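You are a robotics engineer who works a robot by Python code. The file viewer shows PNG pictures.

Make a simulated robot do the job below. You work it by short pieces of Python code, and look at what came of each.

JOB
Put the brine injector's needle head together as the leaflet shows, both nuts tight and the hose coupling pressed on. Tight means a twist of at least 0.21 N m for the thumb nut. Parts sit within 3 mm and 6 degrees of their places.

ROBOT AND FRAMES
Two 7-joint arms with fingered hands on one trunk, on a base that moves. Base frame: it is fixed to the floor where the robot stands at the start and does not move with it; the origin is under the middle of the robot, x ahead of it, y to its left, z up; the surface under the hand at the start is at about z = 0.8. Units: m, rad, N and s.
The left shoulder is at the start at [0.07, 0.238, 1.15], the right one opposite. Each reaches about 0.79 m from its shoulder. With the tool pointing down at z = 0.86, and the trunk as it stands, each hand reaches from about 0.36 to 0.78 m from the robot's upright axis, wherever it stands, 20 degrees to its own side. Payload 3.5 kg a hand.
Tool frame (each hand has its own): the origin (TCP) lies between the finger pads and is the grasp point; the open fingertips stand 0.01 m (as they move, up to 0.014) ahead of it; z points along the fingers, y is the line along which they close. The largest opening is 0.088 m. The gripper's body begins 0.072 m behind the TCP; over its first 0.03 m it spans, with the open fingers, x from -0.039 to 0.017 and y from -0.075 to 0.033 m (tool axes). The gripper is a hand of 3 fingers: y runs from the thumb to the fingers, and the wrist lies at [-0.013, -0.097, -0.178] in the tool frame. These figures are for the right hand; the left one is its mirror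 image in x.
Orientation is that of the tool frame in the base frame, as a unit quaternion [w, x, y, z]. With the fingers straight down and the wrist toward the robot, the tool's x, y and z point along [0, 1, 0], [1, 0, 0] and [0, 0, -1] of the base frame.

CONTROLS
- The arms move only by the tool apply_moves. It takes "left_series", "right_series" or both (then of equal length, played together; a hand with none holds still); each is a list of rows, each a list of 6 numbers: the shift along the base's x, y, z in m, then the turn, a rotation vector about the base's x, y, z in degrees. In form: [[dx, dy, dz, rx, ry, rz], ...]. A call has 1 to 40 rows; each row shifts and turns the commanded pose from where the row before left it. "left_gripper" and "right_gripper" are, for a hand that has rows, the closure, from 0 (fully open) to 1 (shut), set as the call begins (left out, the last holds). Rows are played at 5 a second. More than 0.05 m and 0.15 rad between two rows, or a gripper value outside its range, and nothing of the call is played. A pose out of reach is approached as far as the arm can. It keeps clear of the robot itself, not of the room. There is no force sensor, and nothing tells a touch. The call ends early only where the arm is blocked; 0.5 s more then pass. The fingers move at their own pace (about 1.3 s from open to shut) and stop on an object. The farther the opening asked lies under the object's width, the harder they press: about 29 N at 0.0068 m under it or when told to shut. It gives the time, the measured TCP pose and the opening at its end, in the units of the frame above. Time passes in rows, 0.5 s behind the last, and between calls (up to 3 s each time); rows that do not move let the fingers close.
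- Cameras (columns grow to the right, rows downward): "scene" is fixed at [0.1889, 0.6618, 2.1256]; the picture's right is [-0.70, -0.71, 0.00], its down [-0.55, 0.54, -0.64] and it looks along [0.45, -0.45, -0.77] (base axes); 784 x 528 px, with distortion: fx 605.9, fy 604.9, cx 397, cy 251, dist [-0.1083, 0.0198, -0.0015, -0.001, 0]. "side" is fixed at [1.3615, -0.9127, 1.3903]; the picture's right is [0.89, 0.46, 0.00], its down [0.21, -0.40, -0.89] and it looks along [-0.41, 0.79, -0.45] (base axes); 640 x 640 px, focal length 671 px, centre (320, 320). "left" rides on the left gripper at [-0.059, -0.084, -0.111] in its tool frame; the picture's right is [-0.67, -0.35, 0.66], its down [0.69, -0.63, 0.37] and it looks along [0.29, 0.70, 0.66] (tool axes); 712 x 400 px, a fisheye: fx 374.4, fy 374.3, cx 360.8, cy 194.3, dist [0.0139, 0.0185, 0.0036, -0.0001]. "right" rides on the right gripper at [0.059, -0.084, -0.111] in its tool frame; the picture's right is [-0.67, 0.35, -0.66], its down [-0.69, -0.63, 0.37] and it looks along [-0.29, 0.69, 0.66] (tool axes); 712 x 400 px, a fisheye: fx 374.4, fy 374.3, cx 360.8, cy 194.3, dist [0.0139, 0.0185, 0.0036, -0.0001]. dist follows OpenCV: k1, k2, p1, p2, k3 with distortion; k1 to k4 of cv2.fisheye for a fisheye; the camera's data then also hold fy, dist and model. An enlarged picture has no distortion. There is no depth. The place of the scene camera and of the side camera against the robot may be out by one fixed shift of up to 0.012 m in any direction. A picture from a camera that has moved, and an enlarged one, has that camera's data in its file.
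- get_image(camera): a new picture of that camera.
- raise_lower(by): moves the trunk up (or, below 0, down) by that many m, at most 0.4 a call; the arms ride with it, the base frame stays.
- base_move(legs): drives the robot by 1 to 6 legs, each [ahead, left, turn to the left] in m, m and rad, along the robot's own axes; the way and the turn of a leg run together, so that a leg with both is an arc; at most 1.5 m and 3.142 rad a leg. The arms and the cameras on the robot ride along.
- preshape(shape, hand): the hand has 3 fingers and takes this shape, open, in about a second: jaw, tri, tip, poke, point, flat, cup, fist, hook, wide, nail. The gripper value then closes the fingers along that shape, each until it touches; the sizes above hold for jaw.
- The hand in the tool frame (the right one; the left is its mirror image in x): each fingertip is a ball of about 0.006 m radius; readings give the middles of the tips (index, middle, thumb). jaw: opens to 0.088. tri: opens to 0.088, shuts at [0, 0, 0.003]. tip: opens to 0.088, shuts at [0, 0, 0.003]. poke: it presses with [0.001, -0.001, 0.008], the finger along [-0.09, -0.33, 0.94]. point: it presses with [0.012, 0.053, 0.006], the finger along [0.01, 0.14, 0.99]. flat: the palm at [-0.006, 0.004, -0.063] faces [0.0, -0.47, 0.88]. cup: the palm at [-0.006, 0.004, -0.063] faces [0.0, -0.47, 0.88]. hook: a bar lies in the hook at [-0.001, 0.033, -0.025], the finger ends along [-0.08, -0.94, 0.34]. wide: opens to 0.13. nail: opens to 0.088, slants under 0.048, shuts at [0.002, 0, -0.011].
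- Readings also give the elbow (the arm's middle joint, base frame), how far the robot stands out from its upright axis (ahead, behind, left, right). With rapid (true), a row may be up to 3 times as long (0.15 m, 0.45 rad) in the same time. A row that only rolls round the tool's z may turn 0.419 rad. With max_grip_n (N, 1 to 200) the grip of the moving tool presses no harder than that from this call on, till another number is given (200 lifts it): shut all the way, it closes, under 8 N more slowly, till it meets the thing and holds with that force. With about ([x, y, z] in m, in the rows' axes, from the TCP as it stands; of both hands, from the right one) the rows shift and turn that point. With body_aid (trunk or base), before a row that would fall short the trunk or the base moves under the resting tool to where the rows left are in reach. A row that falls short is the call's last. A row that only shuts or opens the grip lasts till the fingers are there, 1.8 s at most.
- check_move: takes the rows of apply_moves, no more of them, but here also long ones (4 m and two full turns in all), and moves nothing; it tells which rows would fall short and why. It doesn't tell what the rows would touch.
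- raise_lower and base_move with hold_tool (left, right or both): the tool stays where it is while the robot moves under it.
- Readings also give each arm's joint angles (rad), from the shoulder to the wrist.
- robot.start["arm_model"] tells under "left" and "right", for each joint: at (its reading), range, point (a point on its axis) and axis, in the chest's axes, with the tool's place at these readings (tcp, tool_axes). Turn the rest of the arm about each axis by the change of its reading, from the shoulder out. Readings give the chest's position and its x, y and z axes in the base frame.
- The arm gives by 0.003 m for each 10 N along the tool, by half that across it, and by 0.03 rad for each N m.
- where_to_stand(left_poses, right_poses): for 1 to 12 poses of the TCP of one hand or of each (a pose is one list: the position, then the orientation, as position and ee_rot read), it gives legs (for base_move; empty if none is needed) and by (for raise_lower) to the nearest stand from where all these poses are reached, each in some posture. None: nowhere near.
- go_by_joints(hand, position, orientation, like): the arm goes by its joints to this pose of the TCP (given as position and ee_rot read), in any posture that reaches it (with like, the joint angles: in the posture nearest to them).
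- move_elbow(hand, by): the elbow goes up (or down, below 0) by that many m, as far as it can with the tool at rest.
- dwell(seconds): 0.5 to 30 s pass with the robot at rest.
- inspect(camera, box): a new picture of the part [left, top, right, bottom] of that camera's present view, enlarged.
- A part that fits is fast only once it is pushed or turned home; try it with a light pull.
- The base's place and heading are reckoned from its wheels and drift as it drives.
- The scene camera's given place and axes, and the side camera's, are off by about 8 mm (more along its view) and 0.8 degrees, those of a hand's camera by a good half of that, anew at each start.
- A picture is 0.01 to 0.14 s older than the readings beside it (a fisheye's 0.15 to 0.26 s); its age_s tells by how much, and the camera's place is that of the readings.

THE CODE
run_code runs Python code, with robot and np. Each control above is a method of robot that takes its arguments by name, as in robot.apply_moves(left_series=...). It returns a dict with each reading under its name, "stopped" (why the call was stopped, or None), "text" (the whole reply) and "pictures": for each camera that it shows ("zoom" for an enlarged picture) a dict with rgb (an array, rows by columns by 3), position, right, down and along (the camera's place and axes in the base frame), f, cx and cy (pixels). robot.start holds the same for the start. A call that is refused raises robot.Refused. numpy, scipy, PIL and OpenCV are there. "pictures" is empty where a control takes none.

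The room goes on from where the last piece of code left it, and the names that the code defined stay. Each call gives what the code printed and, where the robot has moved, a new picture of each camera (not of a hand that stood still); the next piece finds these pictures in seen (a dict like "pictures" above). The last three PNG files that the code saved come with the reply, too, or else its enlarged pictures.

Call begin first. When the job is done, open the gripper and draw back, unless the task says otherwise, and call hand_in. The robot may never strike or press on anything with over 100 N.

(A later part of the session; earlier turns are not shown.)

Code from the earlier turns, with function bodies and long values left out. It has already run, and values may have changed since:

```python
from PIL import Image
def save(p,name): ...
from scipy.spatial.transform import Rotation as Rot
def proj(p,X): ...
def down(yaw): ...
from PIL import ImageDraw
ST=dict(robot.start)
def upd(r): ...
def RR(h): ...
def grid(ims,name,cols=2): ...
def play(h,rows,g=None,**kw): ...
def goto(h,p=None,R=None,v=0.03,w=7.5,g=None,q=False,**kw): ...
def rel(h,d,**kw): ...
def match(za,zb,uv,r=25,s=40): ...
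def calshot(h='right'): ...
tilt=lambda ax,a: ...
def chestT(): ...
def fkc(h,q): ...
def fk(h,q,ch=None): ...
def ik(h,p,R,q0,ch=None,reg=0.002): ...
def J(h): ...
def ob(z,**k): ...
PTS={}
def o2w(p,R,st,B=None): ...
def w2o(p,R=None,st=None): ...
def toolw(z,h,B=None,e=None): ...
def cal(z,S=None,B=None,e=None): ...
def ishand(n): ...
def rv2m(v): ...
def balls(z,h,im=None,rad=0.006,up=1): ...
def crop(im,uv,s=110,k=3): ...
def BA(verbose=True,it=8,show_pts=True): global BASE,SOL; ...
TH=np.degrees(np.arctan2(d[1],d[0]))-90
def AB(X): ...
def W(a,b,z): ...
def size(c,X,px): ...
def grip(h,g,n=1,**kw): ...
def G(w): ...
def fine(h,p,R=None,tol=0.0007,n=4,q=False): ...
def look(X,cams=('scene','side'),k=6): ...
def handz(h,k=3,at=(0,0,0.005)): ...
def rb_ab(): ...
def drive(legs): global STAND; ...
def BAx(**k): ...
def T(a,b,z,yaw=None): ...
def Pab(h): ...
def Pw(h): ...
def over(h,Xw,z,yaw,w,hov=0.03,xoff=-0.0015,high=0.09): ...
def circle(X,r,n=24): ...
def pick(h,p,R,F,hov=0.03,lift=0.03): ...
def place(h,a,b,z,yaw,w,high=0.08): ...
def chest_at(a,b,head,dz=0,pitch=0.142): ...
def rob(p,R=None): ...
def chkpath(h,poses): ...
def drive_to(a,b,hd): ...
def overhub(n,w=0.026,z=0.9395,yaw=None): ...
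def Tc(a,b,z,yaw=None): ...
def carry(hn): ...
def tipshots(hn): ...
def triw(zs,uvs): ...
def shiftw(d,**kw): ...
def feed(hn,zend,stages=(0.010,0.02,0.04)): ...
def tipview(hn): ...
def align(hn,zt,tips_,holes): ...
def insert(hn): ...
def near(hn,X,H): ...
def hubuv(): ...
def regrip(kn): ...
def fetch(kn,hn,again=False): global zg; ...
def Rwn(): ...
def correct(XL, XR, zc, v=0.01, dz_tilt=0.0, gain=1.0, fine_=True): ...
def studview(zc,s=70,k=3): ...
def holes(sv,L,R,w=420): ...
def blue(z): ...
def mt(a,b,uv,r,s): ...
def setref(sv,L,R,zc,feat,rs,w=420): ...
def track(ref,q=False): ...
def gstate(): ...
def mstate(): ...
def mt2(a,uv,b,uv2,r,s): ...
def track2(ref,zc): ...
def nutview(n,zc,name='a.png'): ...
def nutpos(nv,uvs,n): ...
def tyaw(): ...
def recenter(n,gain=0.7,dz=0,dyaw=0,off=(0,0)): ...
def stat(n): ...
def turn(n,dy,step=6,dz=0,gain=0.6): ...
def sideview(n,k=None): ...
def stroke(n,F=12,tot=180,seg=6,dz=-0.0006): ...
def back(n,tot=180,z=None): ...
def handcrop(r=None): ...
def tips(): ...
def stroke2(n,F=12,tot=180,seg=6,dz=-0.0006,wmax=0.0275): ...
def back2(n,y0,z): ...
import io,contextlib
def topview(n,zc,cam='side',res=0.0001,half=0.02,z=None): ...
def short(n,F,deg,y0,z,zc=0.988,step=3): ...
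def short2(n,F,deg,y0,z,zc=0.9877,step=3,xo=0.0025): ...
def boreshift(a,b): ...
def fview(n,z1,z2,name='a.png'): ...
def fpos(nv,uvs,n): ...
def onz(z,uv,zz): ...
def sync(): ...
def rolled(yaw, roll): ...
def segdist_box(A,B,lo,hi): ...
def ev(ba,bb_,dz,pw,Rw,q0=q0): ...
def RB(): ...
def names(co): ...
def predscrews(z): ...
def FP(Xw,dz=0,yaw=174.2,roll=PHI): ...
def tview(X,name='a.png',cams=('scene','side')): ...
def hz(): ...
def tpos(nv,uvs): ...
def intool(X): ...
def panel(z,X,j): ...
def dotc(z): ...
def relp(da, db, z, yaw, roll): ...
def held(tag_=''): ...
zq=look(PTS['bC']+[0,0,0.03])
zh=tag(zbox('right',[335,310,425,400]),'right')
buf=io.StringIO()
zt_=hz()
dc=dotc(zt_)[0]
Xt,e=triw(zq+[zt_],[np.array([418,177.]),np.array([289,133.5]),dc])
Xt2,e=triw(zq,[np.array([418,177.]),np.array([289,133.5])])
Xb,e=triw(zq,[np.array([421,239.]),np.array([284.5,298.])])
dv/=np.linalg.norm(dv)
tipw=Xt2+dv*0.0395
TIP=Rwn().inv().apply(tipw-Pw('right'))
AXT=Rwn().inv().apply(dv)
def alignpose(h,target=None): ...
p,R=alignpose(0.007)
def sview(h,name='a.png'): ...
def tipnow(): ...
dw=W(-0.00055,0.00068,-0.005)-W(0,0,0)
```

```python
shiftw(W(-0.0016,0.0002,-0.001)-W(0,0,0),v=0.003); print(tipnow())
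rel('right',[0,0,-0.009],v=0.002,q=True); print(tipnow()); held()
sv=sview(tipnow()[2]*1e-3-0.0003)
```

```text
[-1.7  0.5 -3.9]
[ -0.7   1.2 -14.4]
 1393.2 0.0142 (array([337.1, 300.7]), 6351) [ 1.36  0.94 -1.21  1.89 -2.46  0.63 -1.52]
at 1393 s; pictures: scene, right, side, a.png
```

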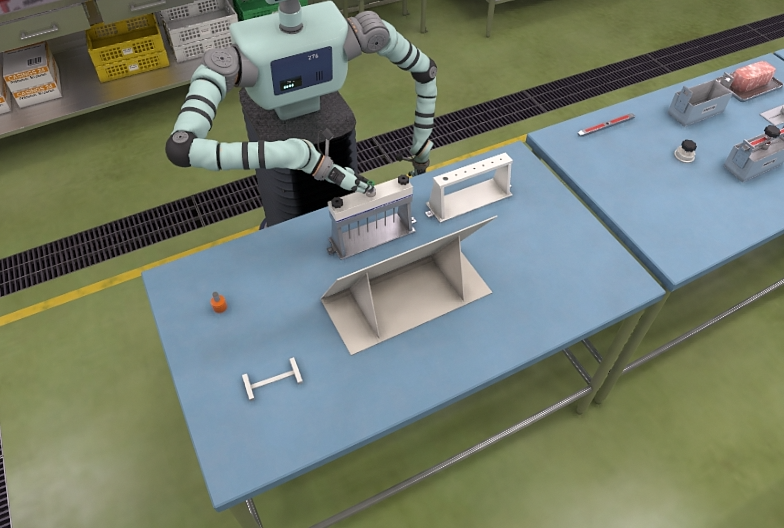

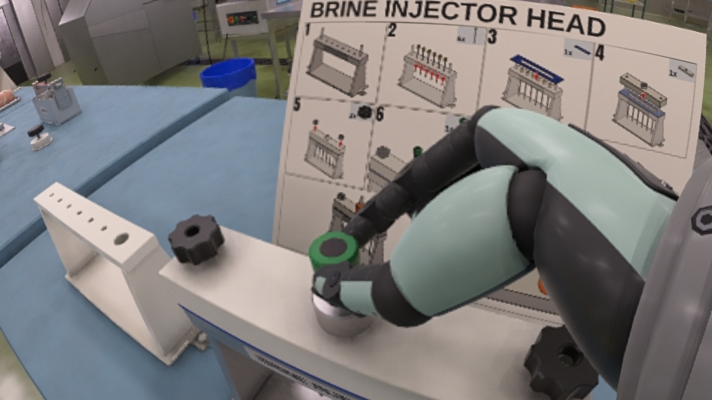

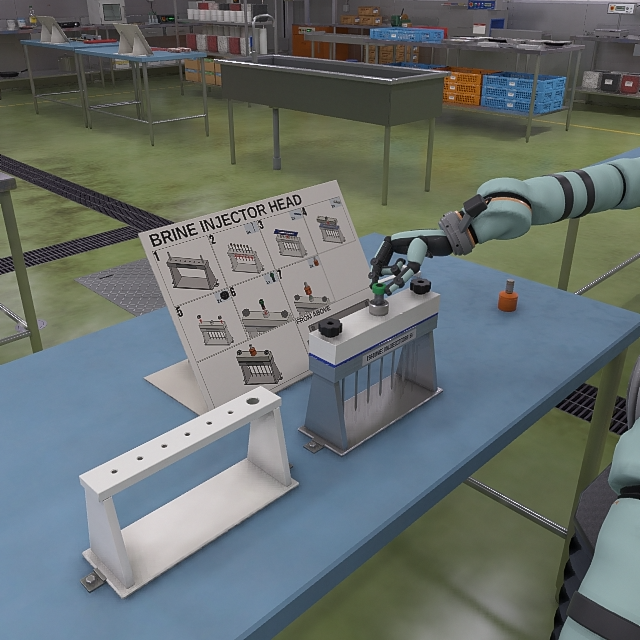

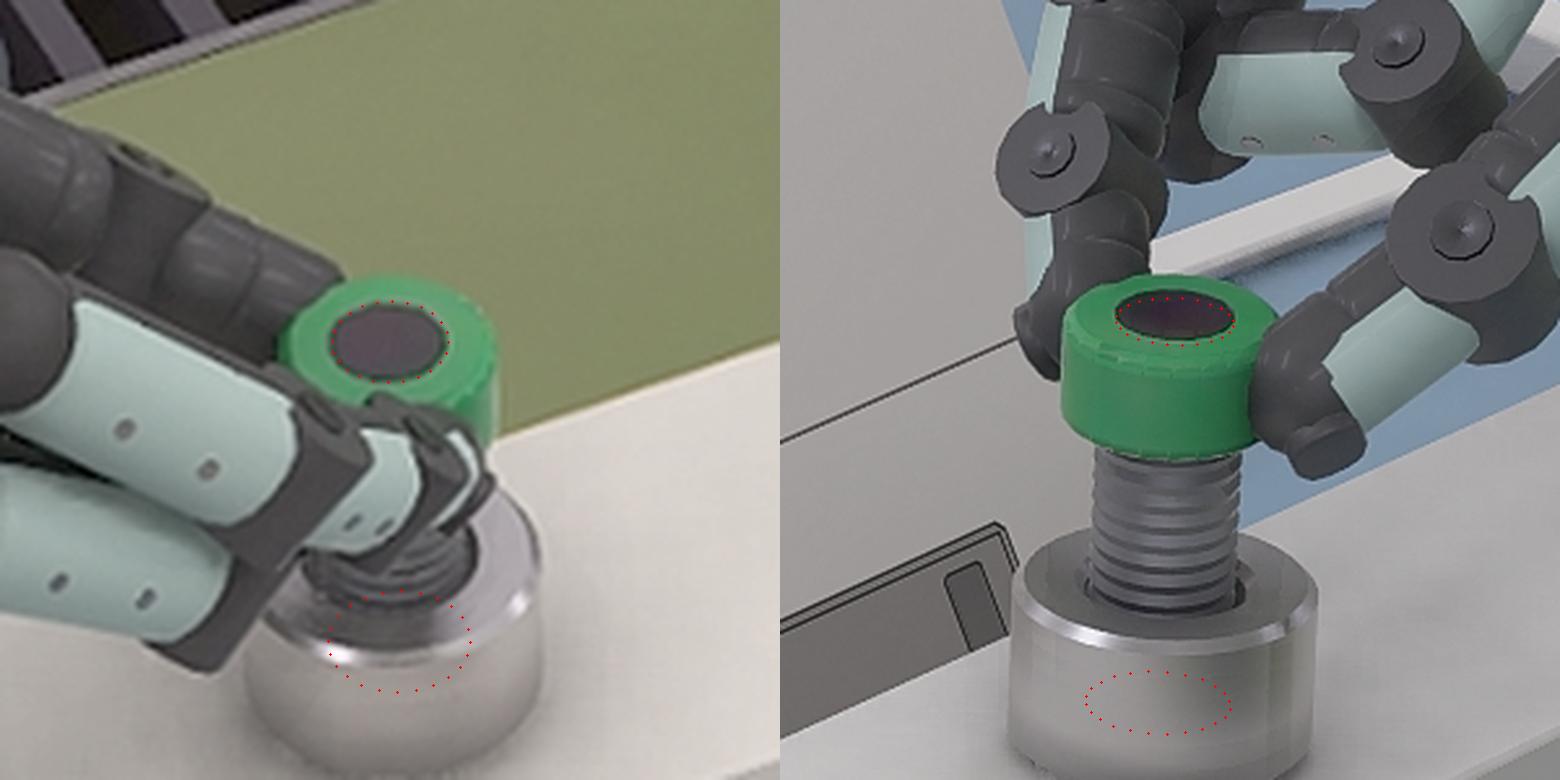

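```python
rel('right',[0,0,-0.007],v=0.002,q=True); print(tipnow())
e=tipnow(); shiftw(W((-0.7-e[0])*0.5e-3,(1.2-e[1])*0.5e-3,(-27.0-e[2])*1e-3)-W(0,0,0),v=0.002); print(tipnow(),ST['right_width'])
sv=sview(tipnow()[2]*1e-3)
```

```text
[ -0.8   1.9 -20.7]
[ -0.6   2.5 -27.1] 0.0083
at 1396 s; pictures: scene, right, side, a.png
```

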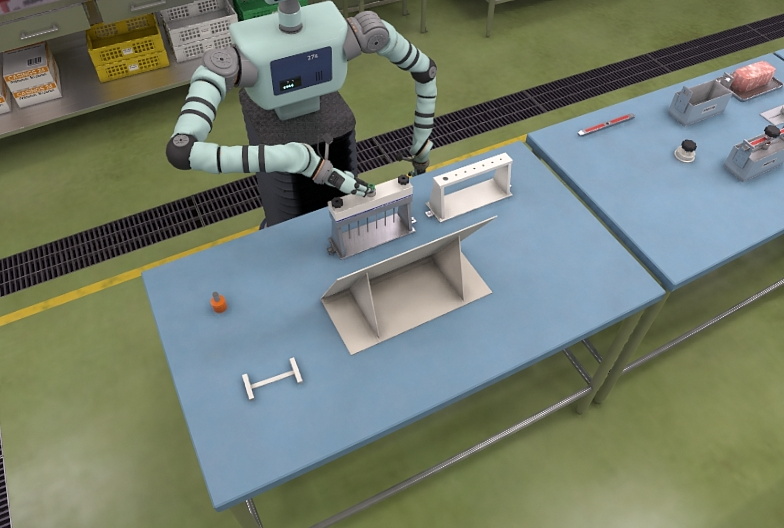

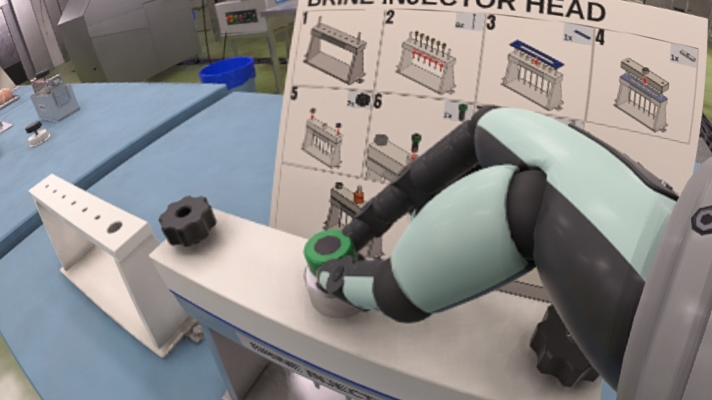

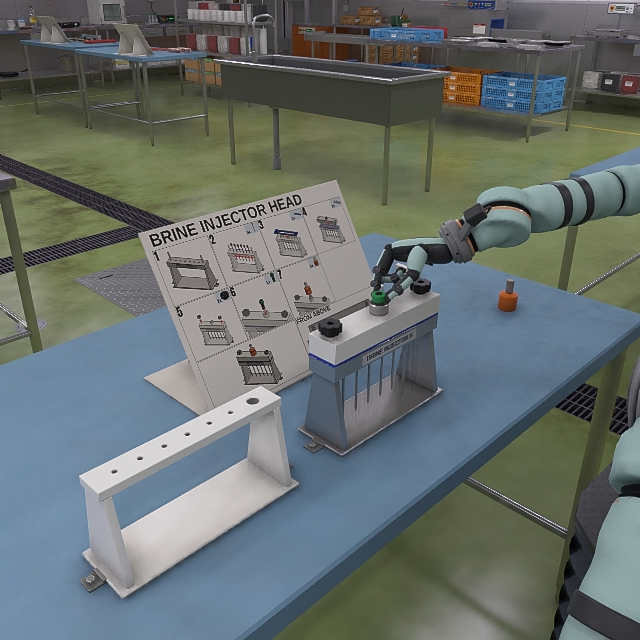

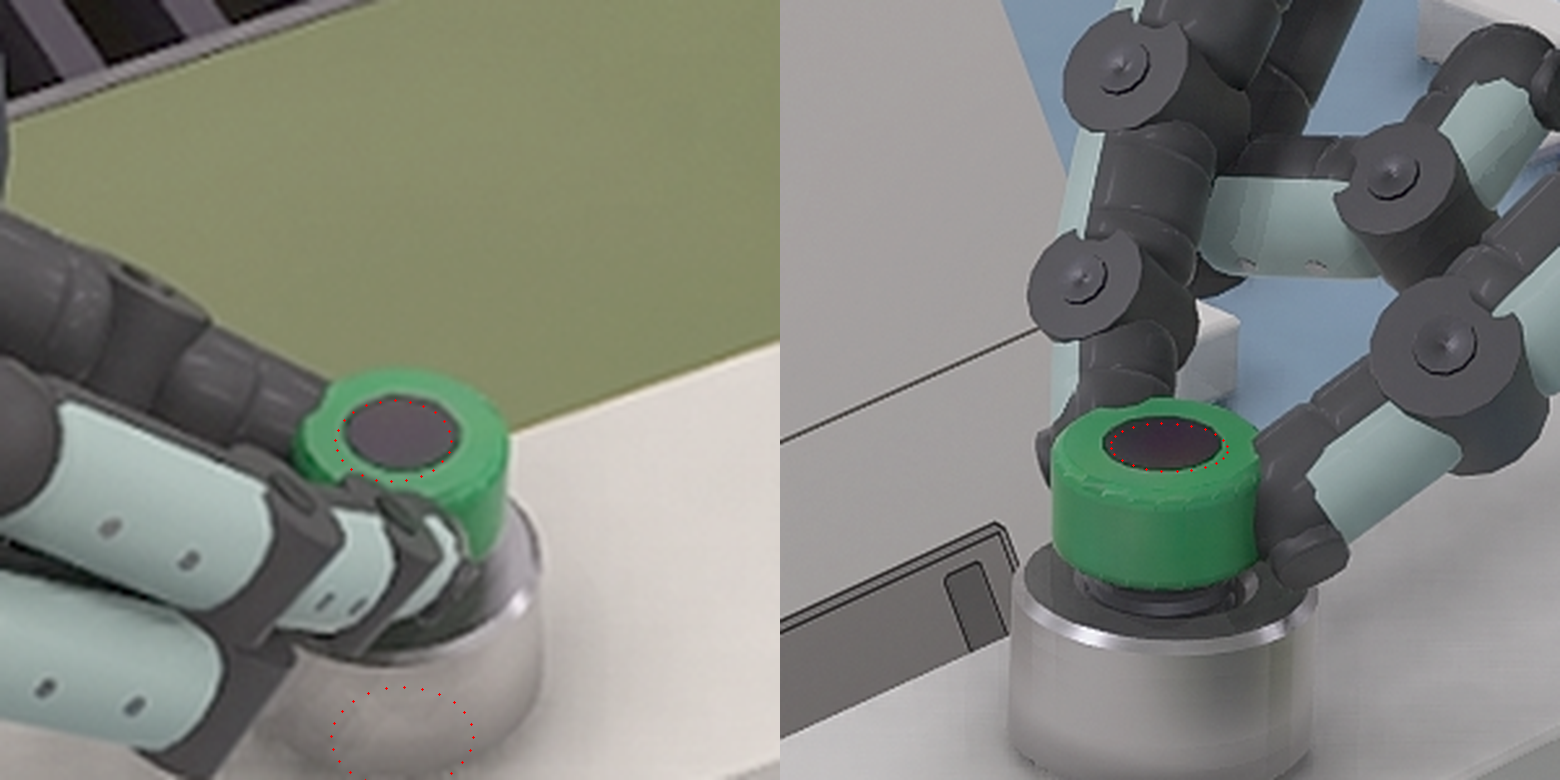

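```python
grip('right',G(0.042),2)
sv=sview(-0.0295,'b.png')
zdir=RR('right').apply([0,0,-1])
rel('right',zdir*0.02+[0,0,0.02],v=0.008,q=True); rel('right',[0,0,0.05],v=0.015,q=True)
sv=sview(-0.0295)
```

```text
right g 0.5227272727272727 w 0.0414 [[0.0, 0.0271, 0.0043], [-0.0074, -0.0032, -0.0402], [-0.0003, -0.0273, 0.0024]]
at 1400 s; pictures: scene, right, side, b.png, a.png
```

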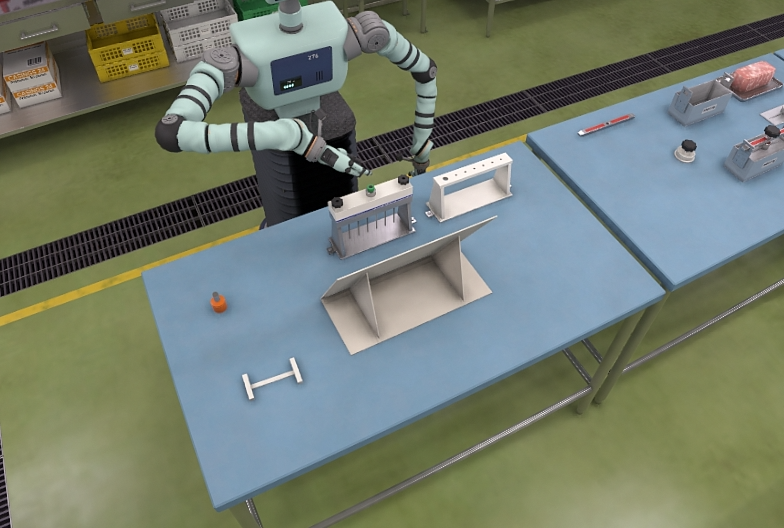

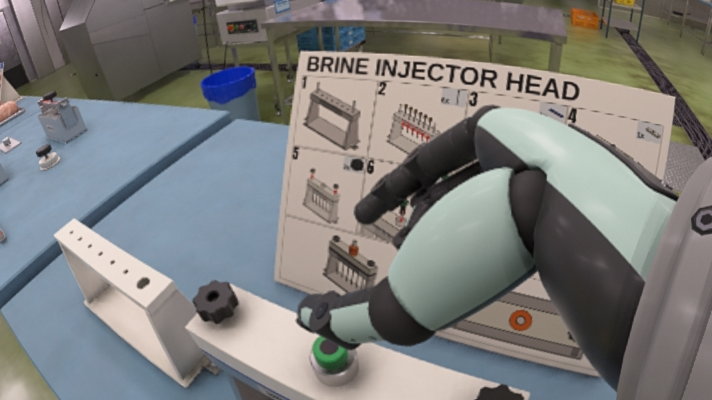

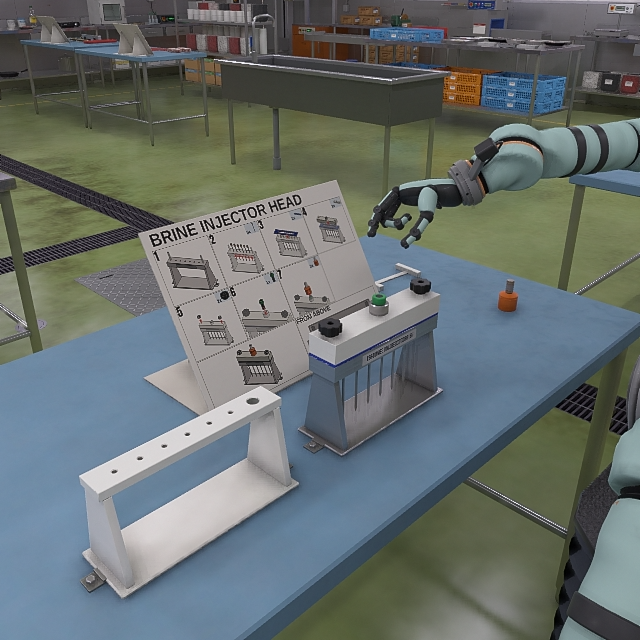

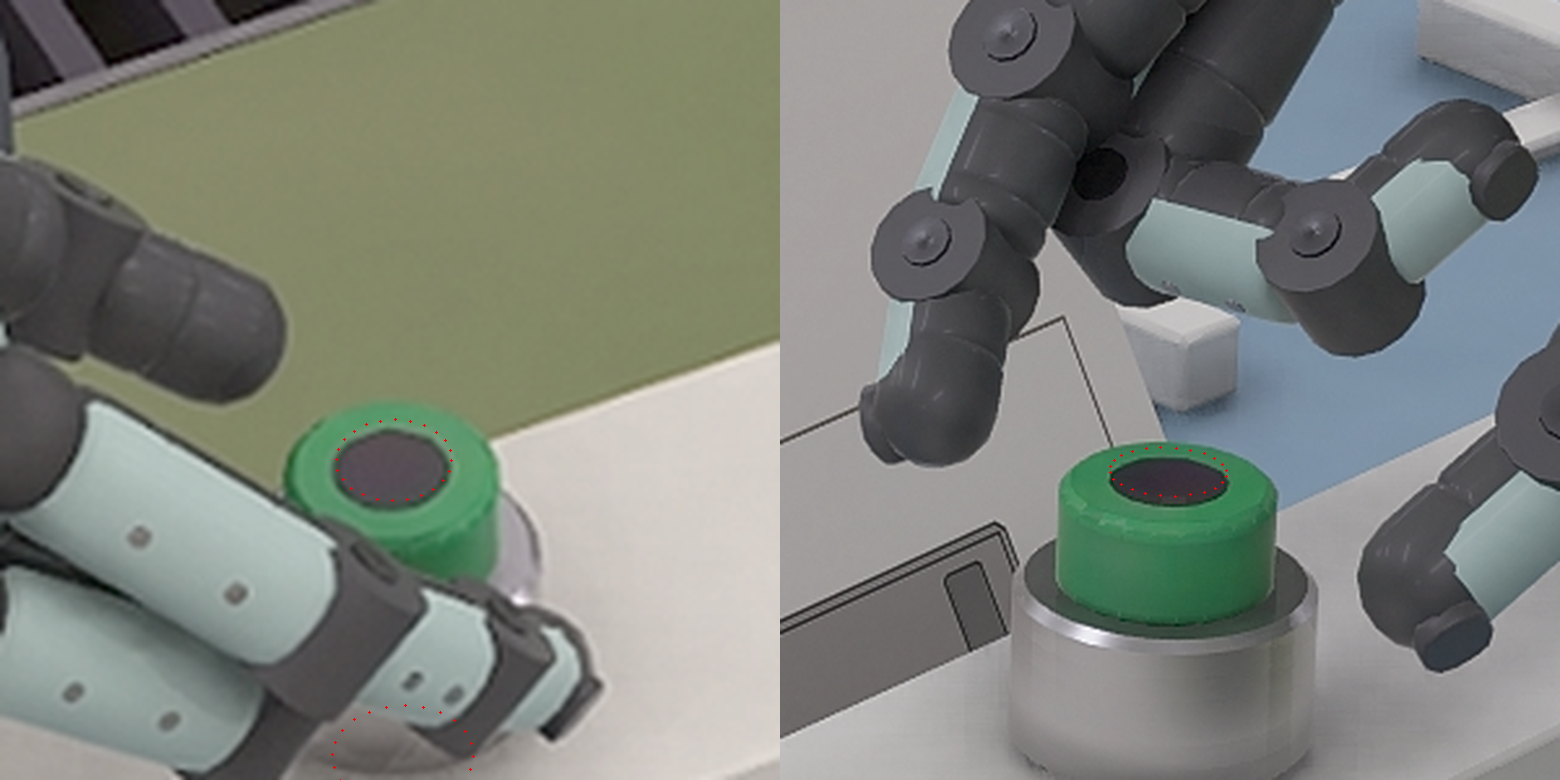

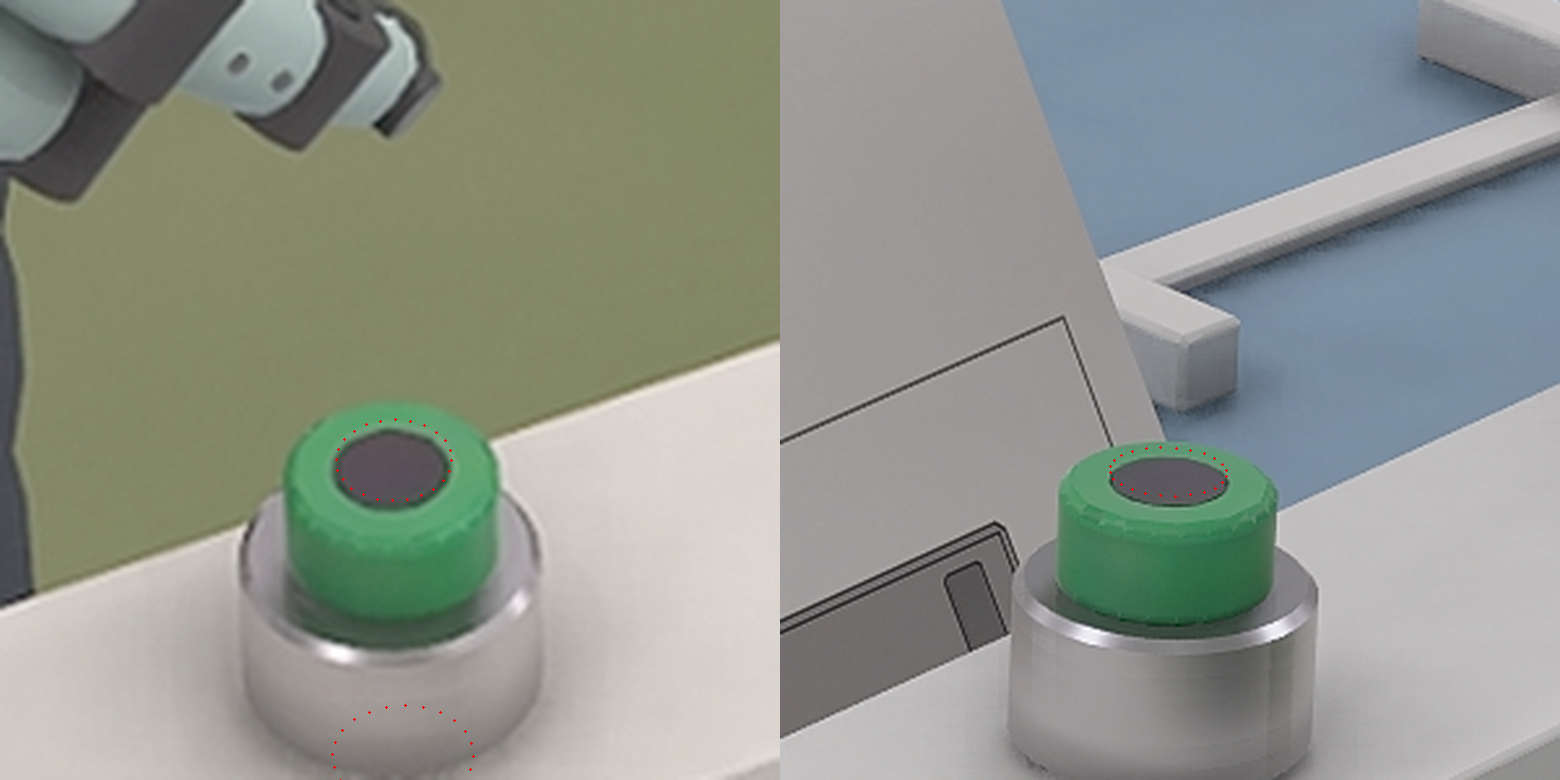

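```python
ac,bc=AB(PTS['c2T'])[:2]; print(AB(PTS['c2T']))
path=[T(1.06,0.30,1.09,180),T(1.02,0.55,1.07,165),T(ac,bc,0.93,160),T(ac,bc,0.824,160)]
print(chkpath('right',path))
goto('right',*path[0],v=0.015,w=6,q=True)
upd(robot.preshape(shape='tri',hand='right')); sync()
goto('right',*path[1],v=0.03,g=G(0.068),q=True); goto('right',*path[2],v=0.02)
zs=look(Pw('right')+[0,0,0.02],k=5); zh=handz('right',3,at=(0,0,0.08))
print([predscrews(z) for z in zs],[np.round(proj(cal(z),PTS['c2T']),1) for z in zs+[zh]])
grid([Image.fromarray(np.asarray(z['rgb']).astype('uint8')) for z in zs],'a.png',2); save(zh,'b.png')
```

```text
[0.9917 0.6835 0.8629]
every row is in reach
right fingertips at the last pose, as now bent (base frame): [[1.169, 0.358, 0.82], [1.198, 0.346, 0.864], [1.214, 0.325, 0.822]]
right at [1.1918 0.3421 0.9283] err mm [ 1.   1.3 -1.7] deg [0.26 0.   0.17] w 0.0684
[{'sA': array([373.5, 163.6]), 'sB': array([321.4, 169.3]), 'sC': array([371.7, 103.5]), 'sD': array([317.8, 107.1])}, {'sA': array([335.1, 130.4]), 'sB': array([387.6, 125.9]), 'sC': array([391.2, 117.6]), 'sD': array([441.3, 100.7])}] [array([440. , 360.3]), array([288.2, 526.3]), array([426.9, 305.7])]
at 1408 s; pictures: scene, right, side, a.png, b.png
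```

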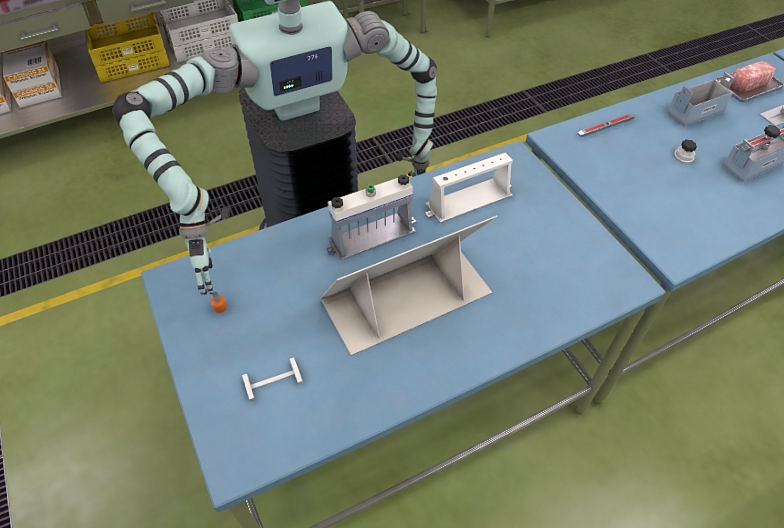

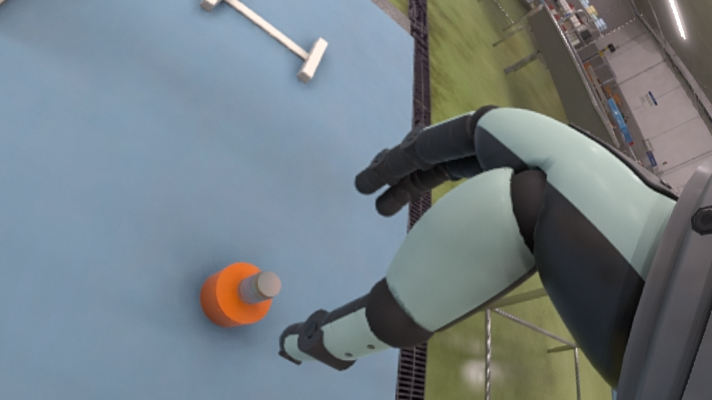

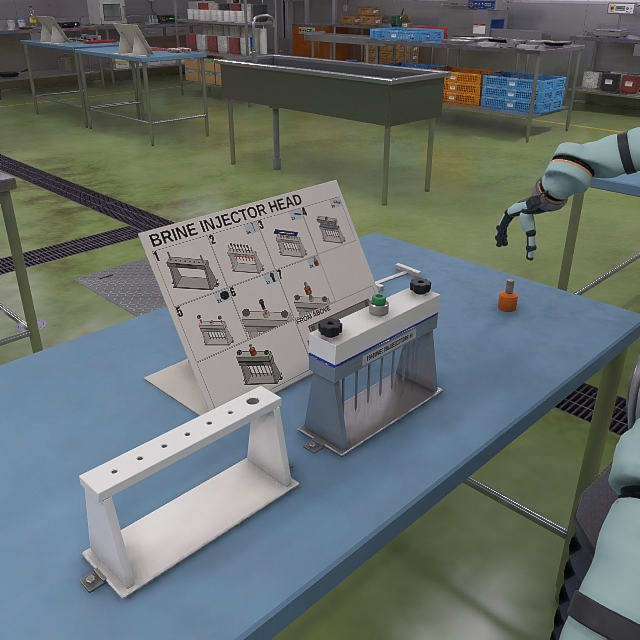

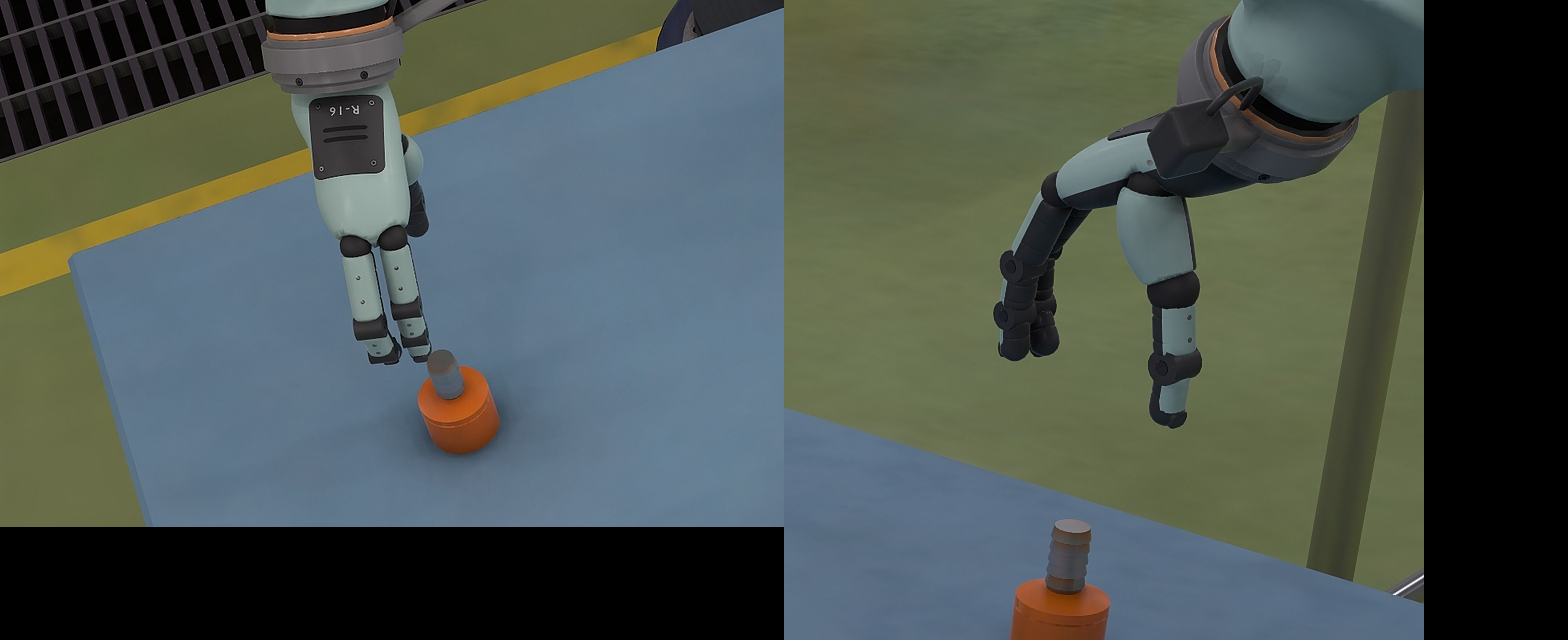

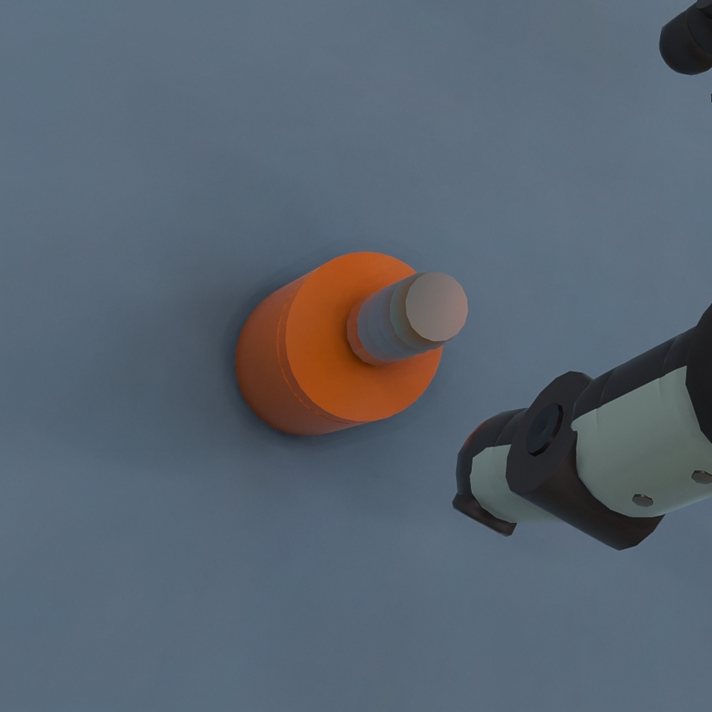

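```python
ob(zs[0],sA=(373.5,162.5),sB=(321.5,169),sC=(371.5,102.5),sD=(318,106.5)); ob(zh,c2T=(436.5,307))
buf=io.StringIO()
with contextlib.redirect_stdout(buf): BAx(verbose=False)
print(buf.getvalue().split('\n')[0],buf.getvalue().split('\n')[-2],rb_ab(),Pab('right'),AB(PTS['c2T']),AB(PTS['bC']))
sync()
pC,RC=w2o(np.r_[PTS['c2T'][:2],0.8225],down(160+TH))
goto('right',pC+[0,0,0.06],RC,v=0.01,q=True); fine('right',pC+[0,0,0.06],RC,tol=0.001)
rel('right',[0,0,-0.06],v=0.008,q=True); fine('right',pC,RC,tol=0.0008)
grip('right',1.0,3,max_grip_n=15); zC=Pw('right')[2]
rel('right',[0,0,0.012],v=0.004,q=True); print(zC,ST['right_width'],ST['right_fingertips'])
nv=tview(Pw('right'))
```

```text
rms px 0.6006700729542369 pose rms [0.3582 0.3656 0.4065 0.9088 0.6403 0.9836] BASE 23 [-52.0152  -2.467  -23.4761] sd [1.3 1.7 2.4] [  1.5779   0.2291 179.125 ] [0.9925 0.6848 0.9283] [0.9916 0.6845 0.863 ] [1.0424 0.2126 0.9871]
fine right [-0.5 -0.6  0.8] iters 0
fine right [ 0.4 -0.6  0. ] iters 3
right g 1.0 w 0.0278 [[0.0069, 0.0171, 0.0031], [-0.0083, 0.0192, 0.003], [0.0003, -0.0236, 0.0031]]
0.8226 0.0278 [[0.0079, 0.0182, 0.0044], [-0.0083, 0.0192, 0.003], [0.0007, -0.0239, 0.0027]]
at 1418 s; pictures: scene, right, side, a.png
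```

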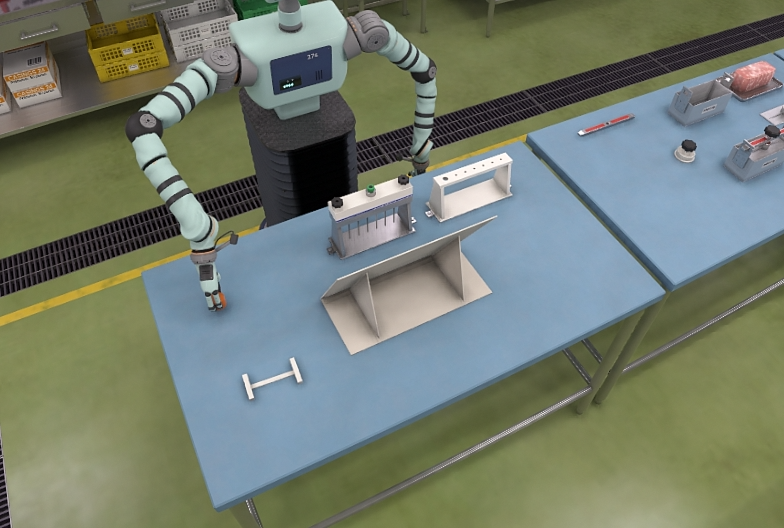

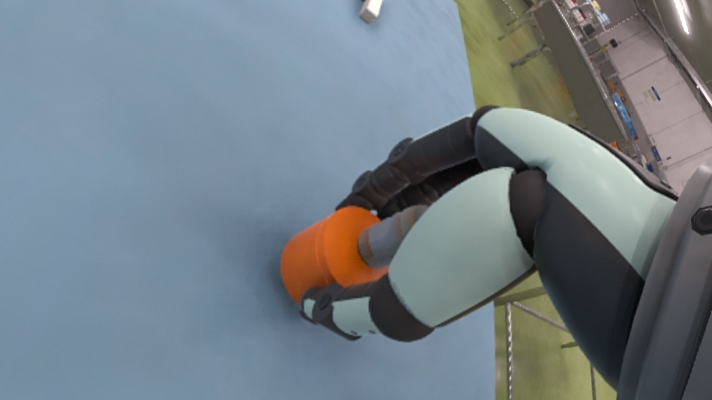

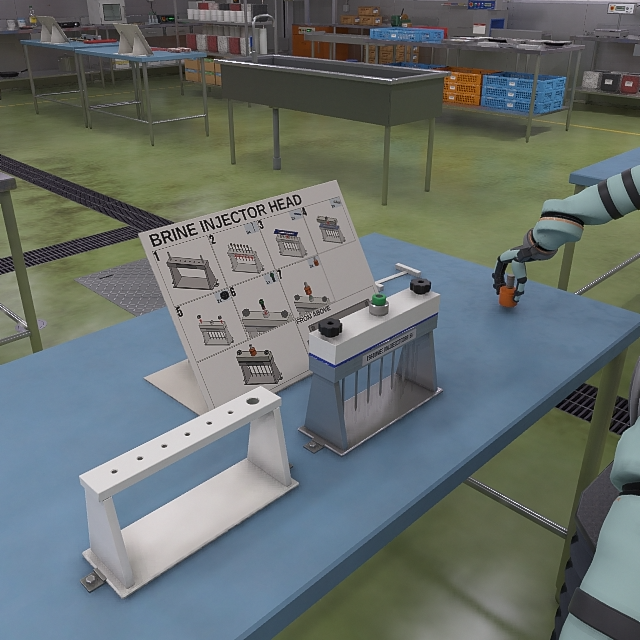

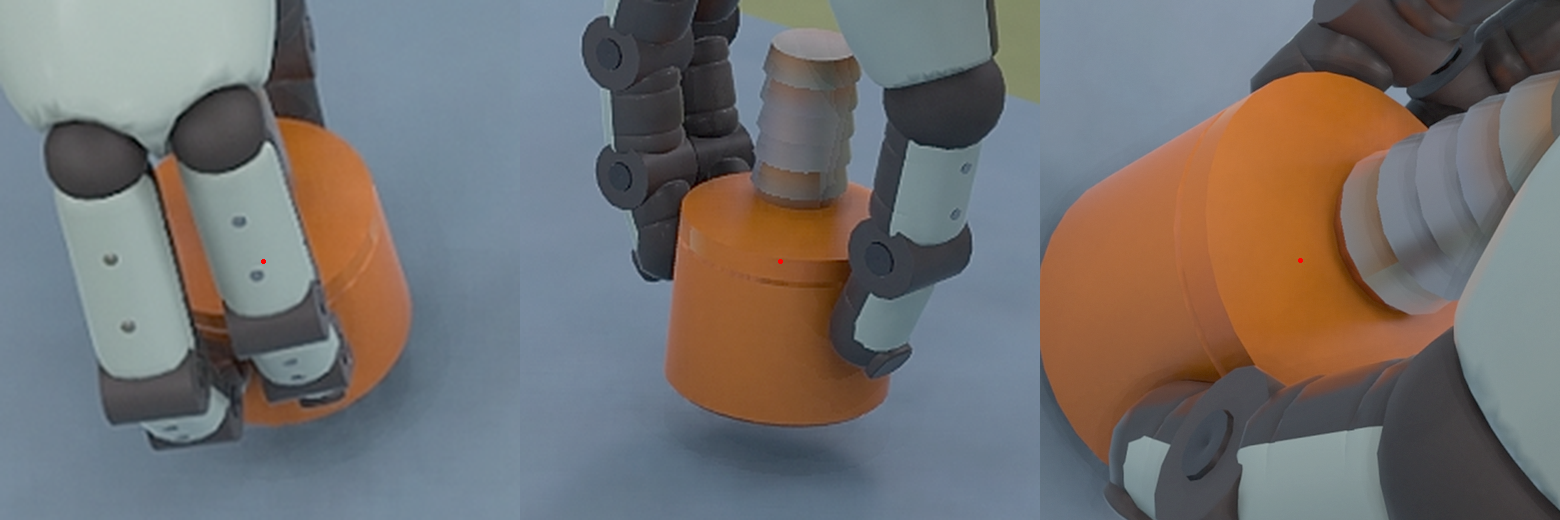

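```python
ab,bb=AB(PTS['bC'])[:2]
path=[T(1.0,0.66,1.06,165),T(1.04,0.40,1.06,190),T(ab,bb,1.06,208),T(ab,bb,1.023,208),T(ab,bb,0.975,208)]
print(chkpath('right',path))
for pp in path[:3]:
    goto('right',*pp,v=0.02,w=5,q=True); print(ST['right_width']); assert ST['right_width']>0.025
goto('right',*path[3],v=0.008,q=True); fine('right',*path[3]); stat('bC')
def cview(zb_,name='a.png'):
    X=np.r_[PTS['bC'][:2],zb_+0.018]; zs=look(X); ims=[]
    for z,s in zip(zs,(130,215)):
        c=cal(z);uv=proj(c,X);z['off']=np.array([int(uv[0])-s,int(uv[1])-s]);z['k']=390/s
        im=Image.fromarray(np.asarray(z['rgb']).astype('uint8')).crop((*z['off'],*(z['off']+2*s))).point(lambda v:int(255*(v/255)**0.8)).resize((780,780),Image.LANCZOS)
        dr=ImageDraw.Draw(im)
        def px(X): return tuple((proj(c,X)-z['off']+0.5)*z['k']-0.5)
        for zz,rr in ((zb_+0.061,0.006),(zb_+0.031,0.0185),(zb_,0.0185)):
            for t in np.linspace(0,2*np.pi,36,endpoint=False):
                u,v=px(np.r_[PTS['bC'][:2]+[rr*np.cos(t),rr*np.sin(t)],zz]); dr.ellipse([u-1,v-1,u+1,v+1],fill=(0,0,255))
        ims.append(im)
    grid(ims,name,2); return zs
cv_=cview(Pw('right')[2]-0.0205)
```

```text
every row is in reach
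right fingertips at the last pose, as now bent (base frame): [[1.09, -0.136, 0.972], [1.086, -0.121, 0.973], [1.13, -0.121, 0.973]]
0.0272
0.0285
0.0285
fine right [-0.1  1.  -0.2] iters 3
yaw 207.9 off [-0.4  1.  35.7] P-C [-2.   0.8  1. ] rot [-0.   0.  -0.1] w 0.0285
at 1431 s; pictures: scene, right, side, a.png
```

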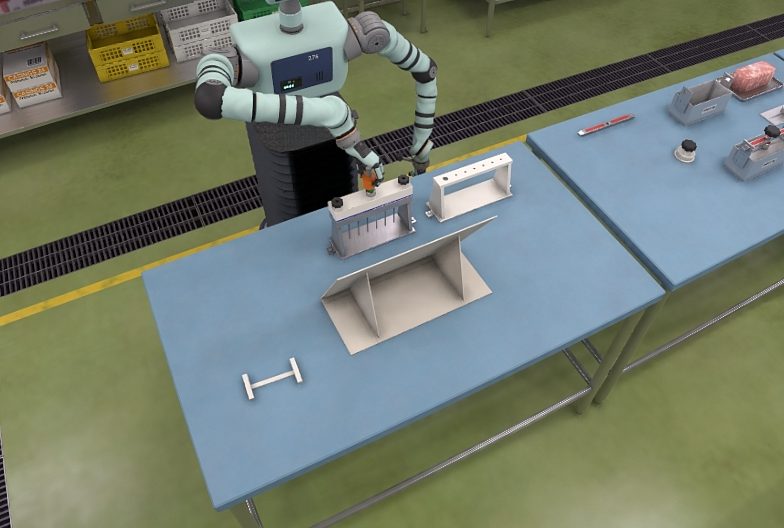

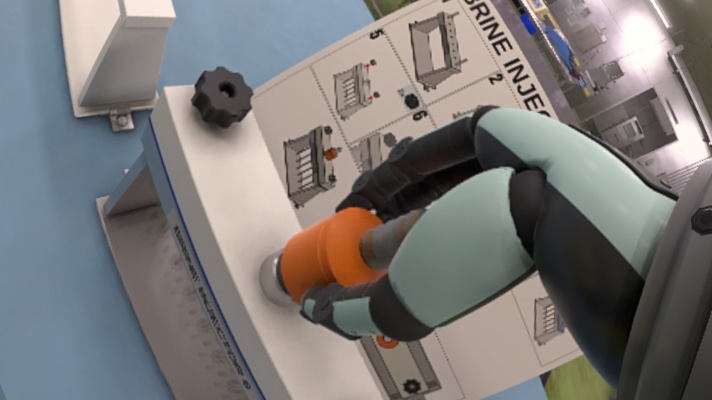

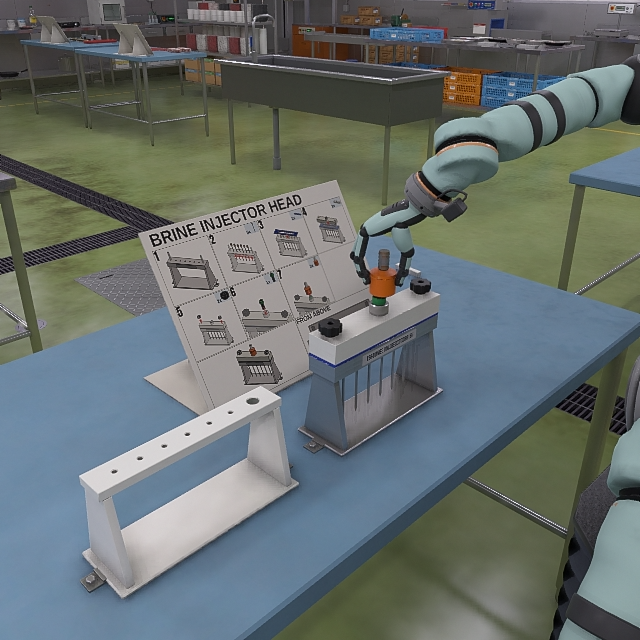

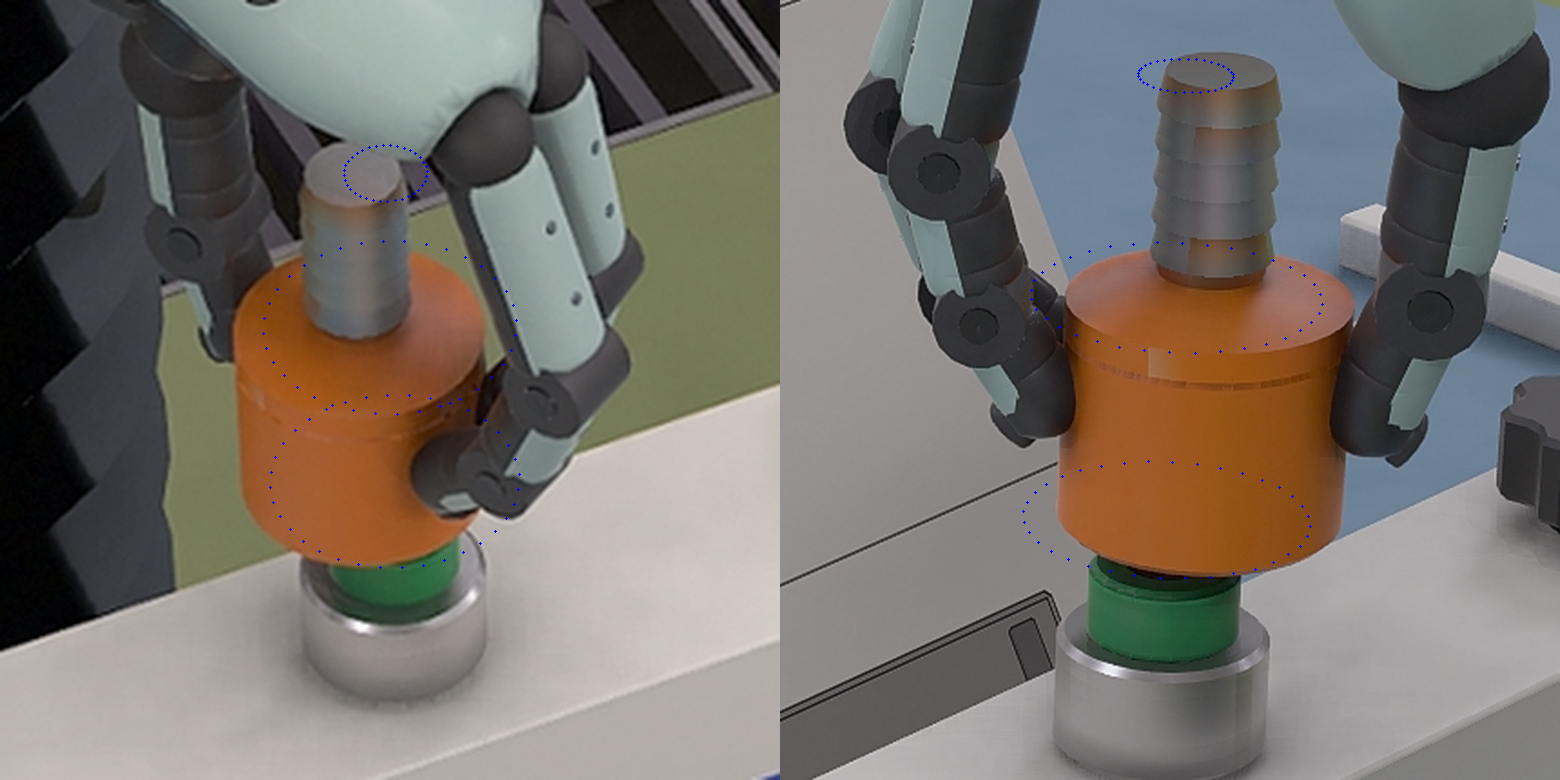

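```python
def cpos(zs,uvs):
    uu=[z['off']+(np.array(uv)-[780*j,0]+0.5)/z['k']-0.5 for j,(z,uv) in enumerate(zip(zs,uvs))]
    X,e=triw(zs,uu); print('rel',np.round(AB(X-PTS['bC'])*1e3,1),e,'z',round(X[2],4),intool(X)); return X
X=cpos(cv_,[(352,173),(1221,71)])
CT=Rwn().inv().apply(X-Pw('right'))
d=PTS['bC']-X; d[2]=-0.002
shiftw(d,v=0.003); play('right',[[0]*6])
def cnow(): return np.round(AB(Pw('right')+Rwn().apply(CT)-PTS['bC'])*1e3,1)
print(cnow())
cv_=cview(Pw('right')[2]-0.0203)
```

```text
rel [ 2.1  4.4 76.3] [0.0, 0.0] z 1.0634 [ -2.   -3.7 -40.6]
[ 1.  -1.7 73.6]
at 1432 s; pictures: scene, right, side, a.png
```

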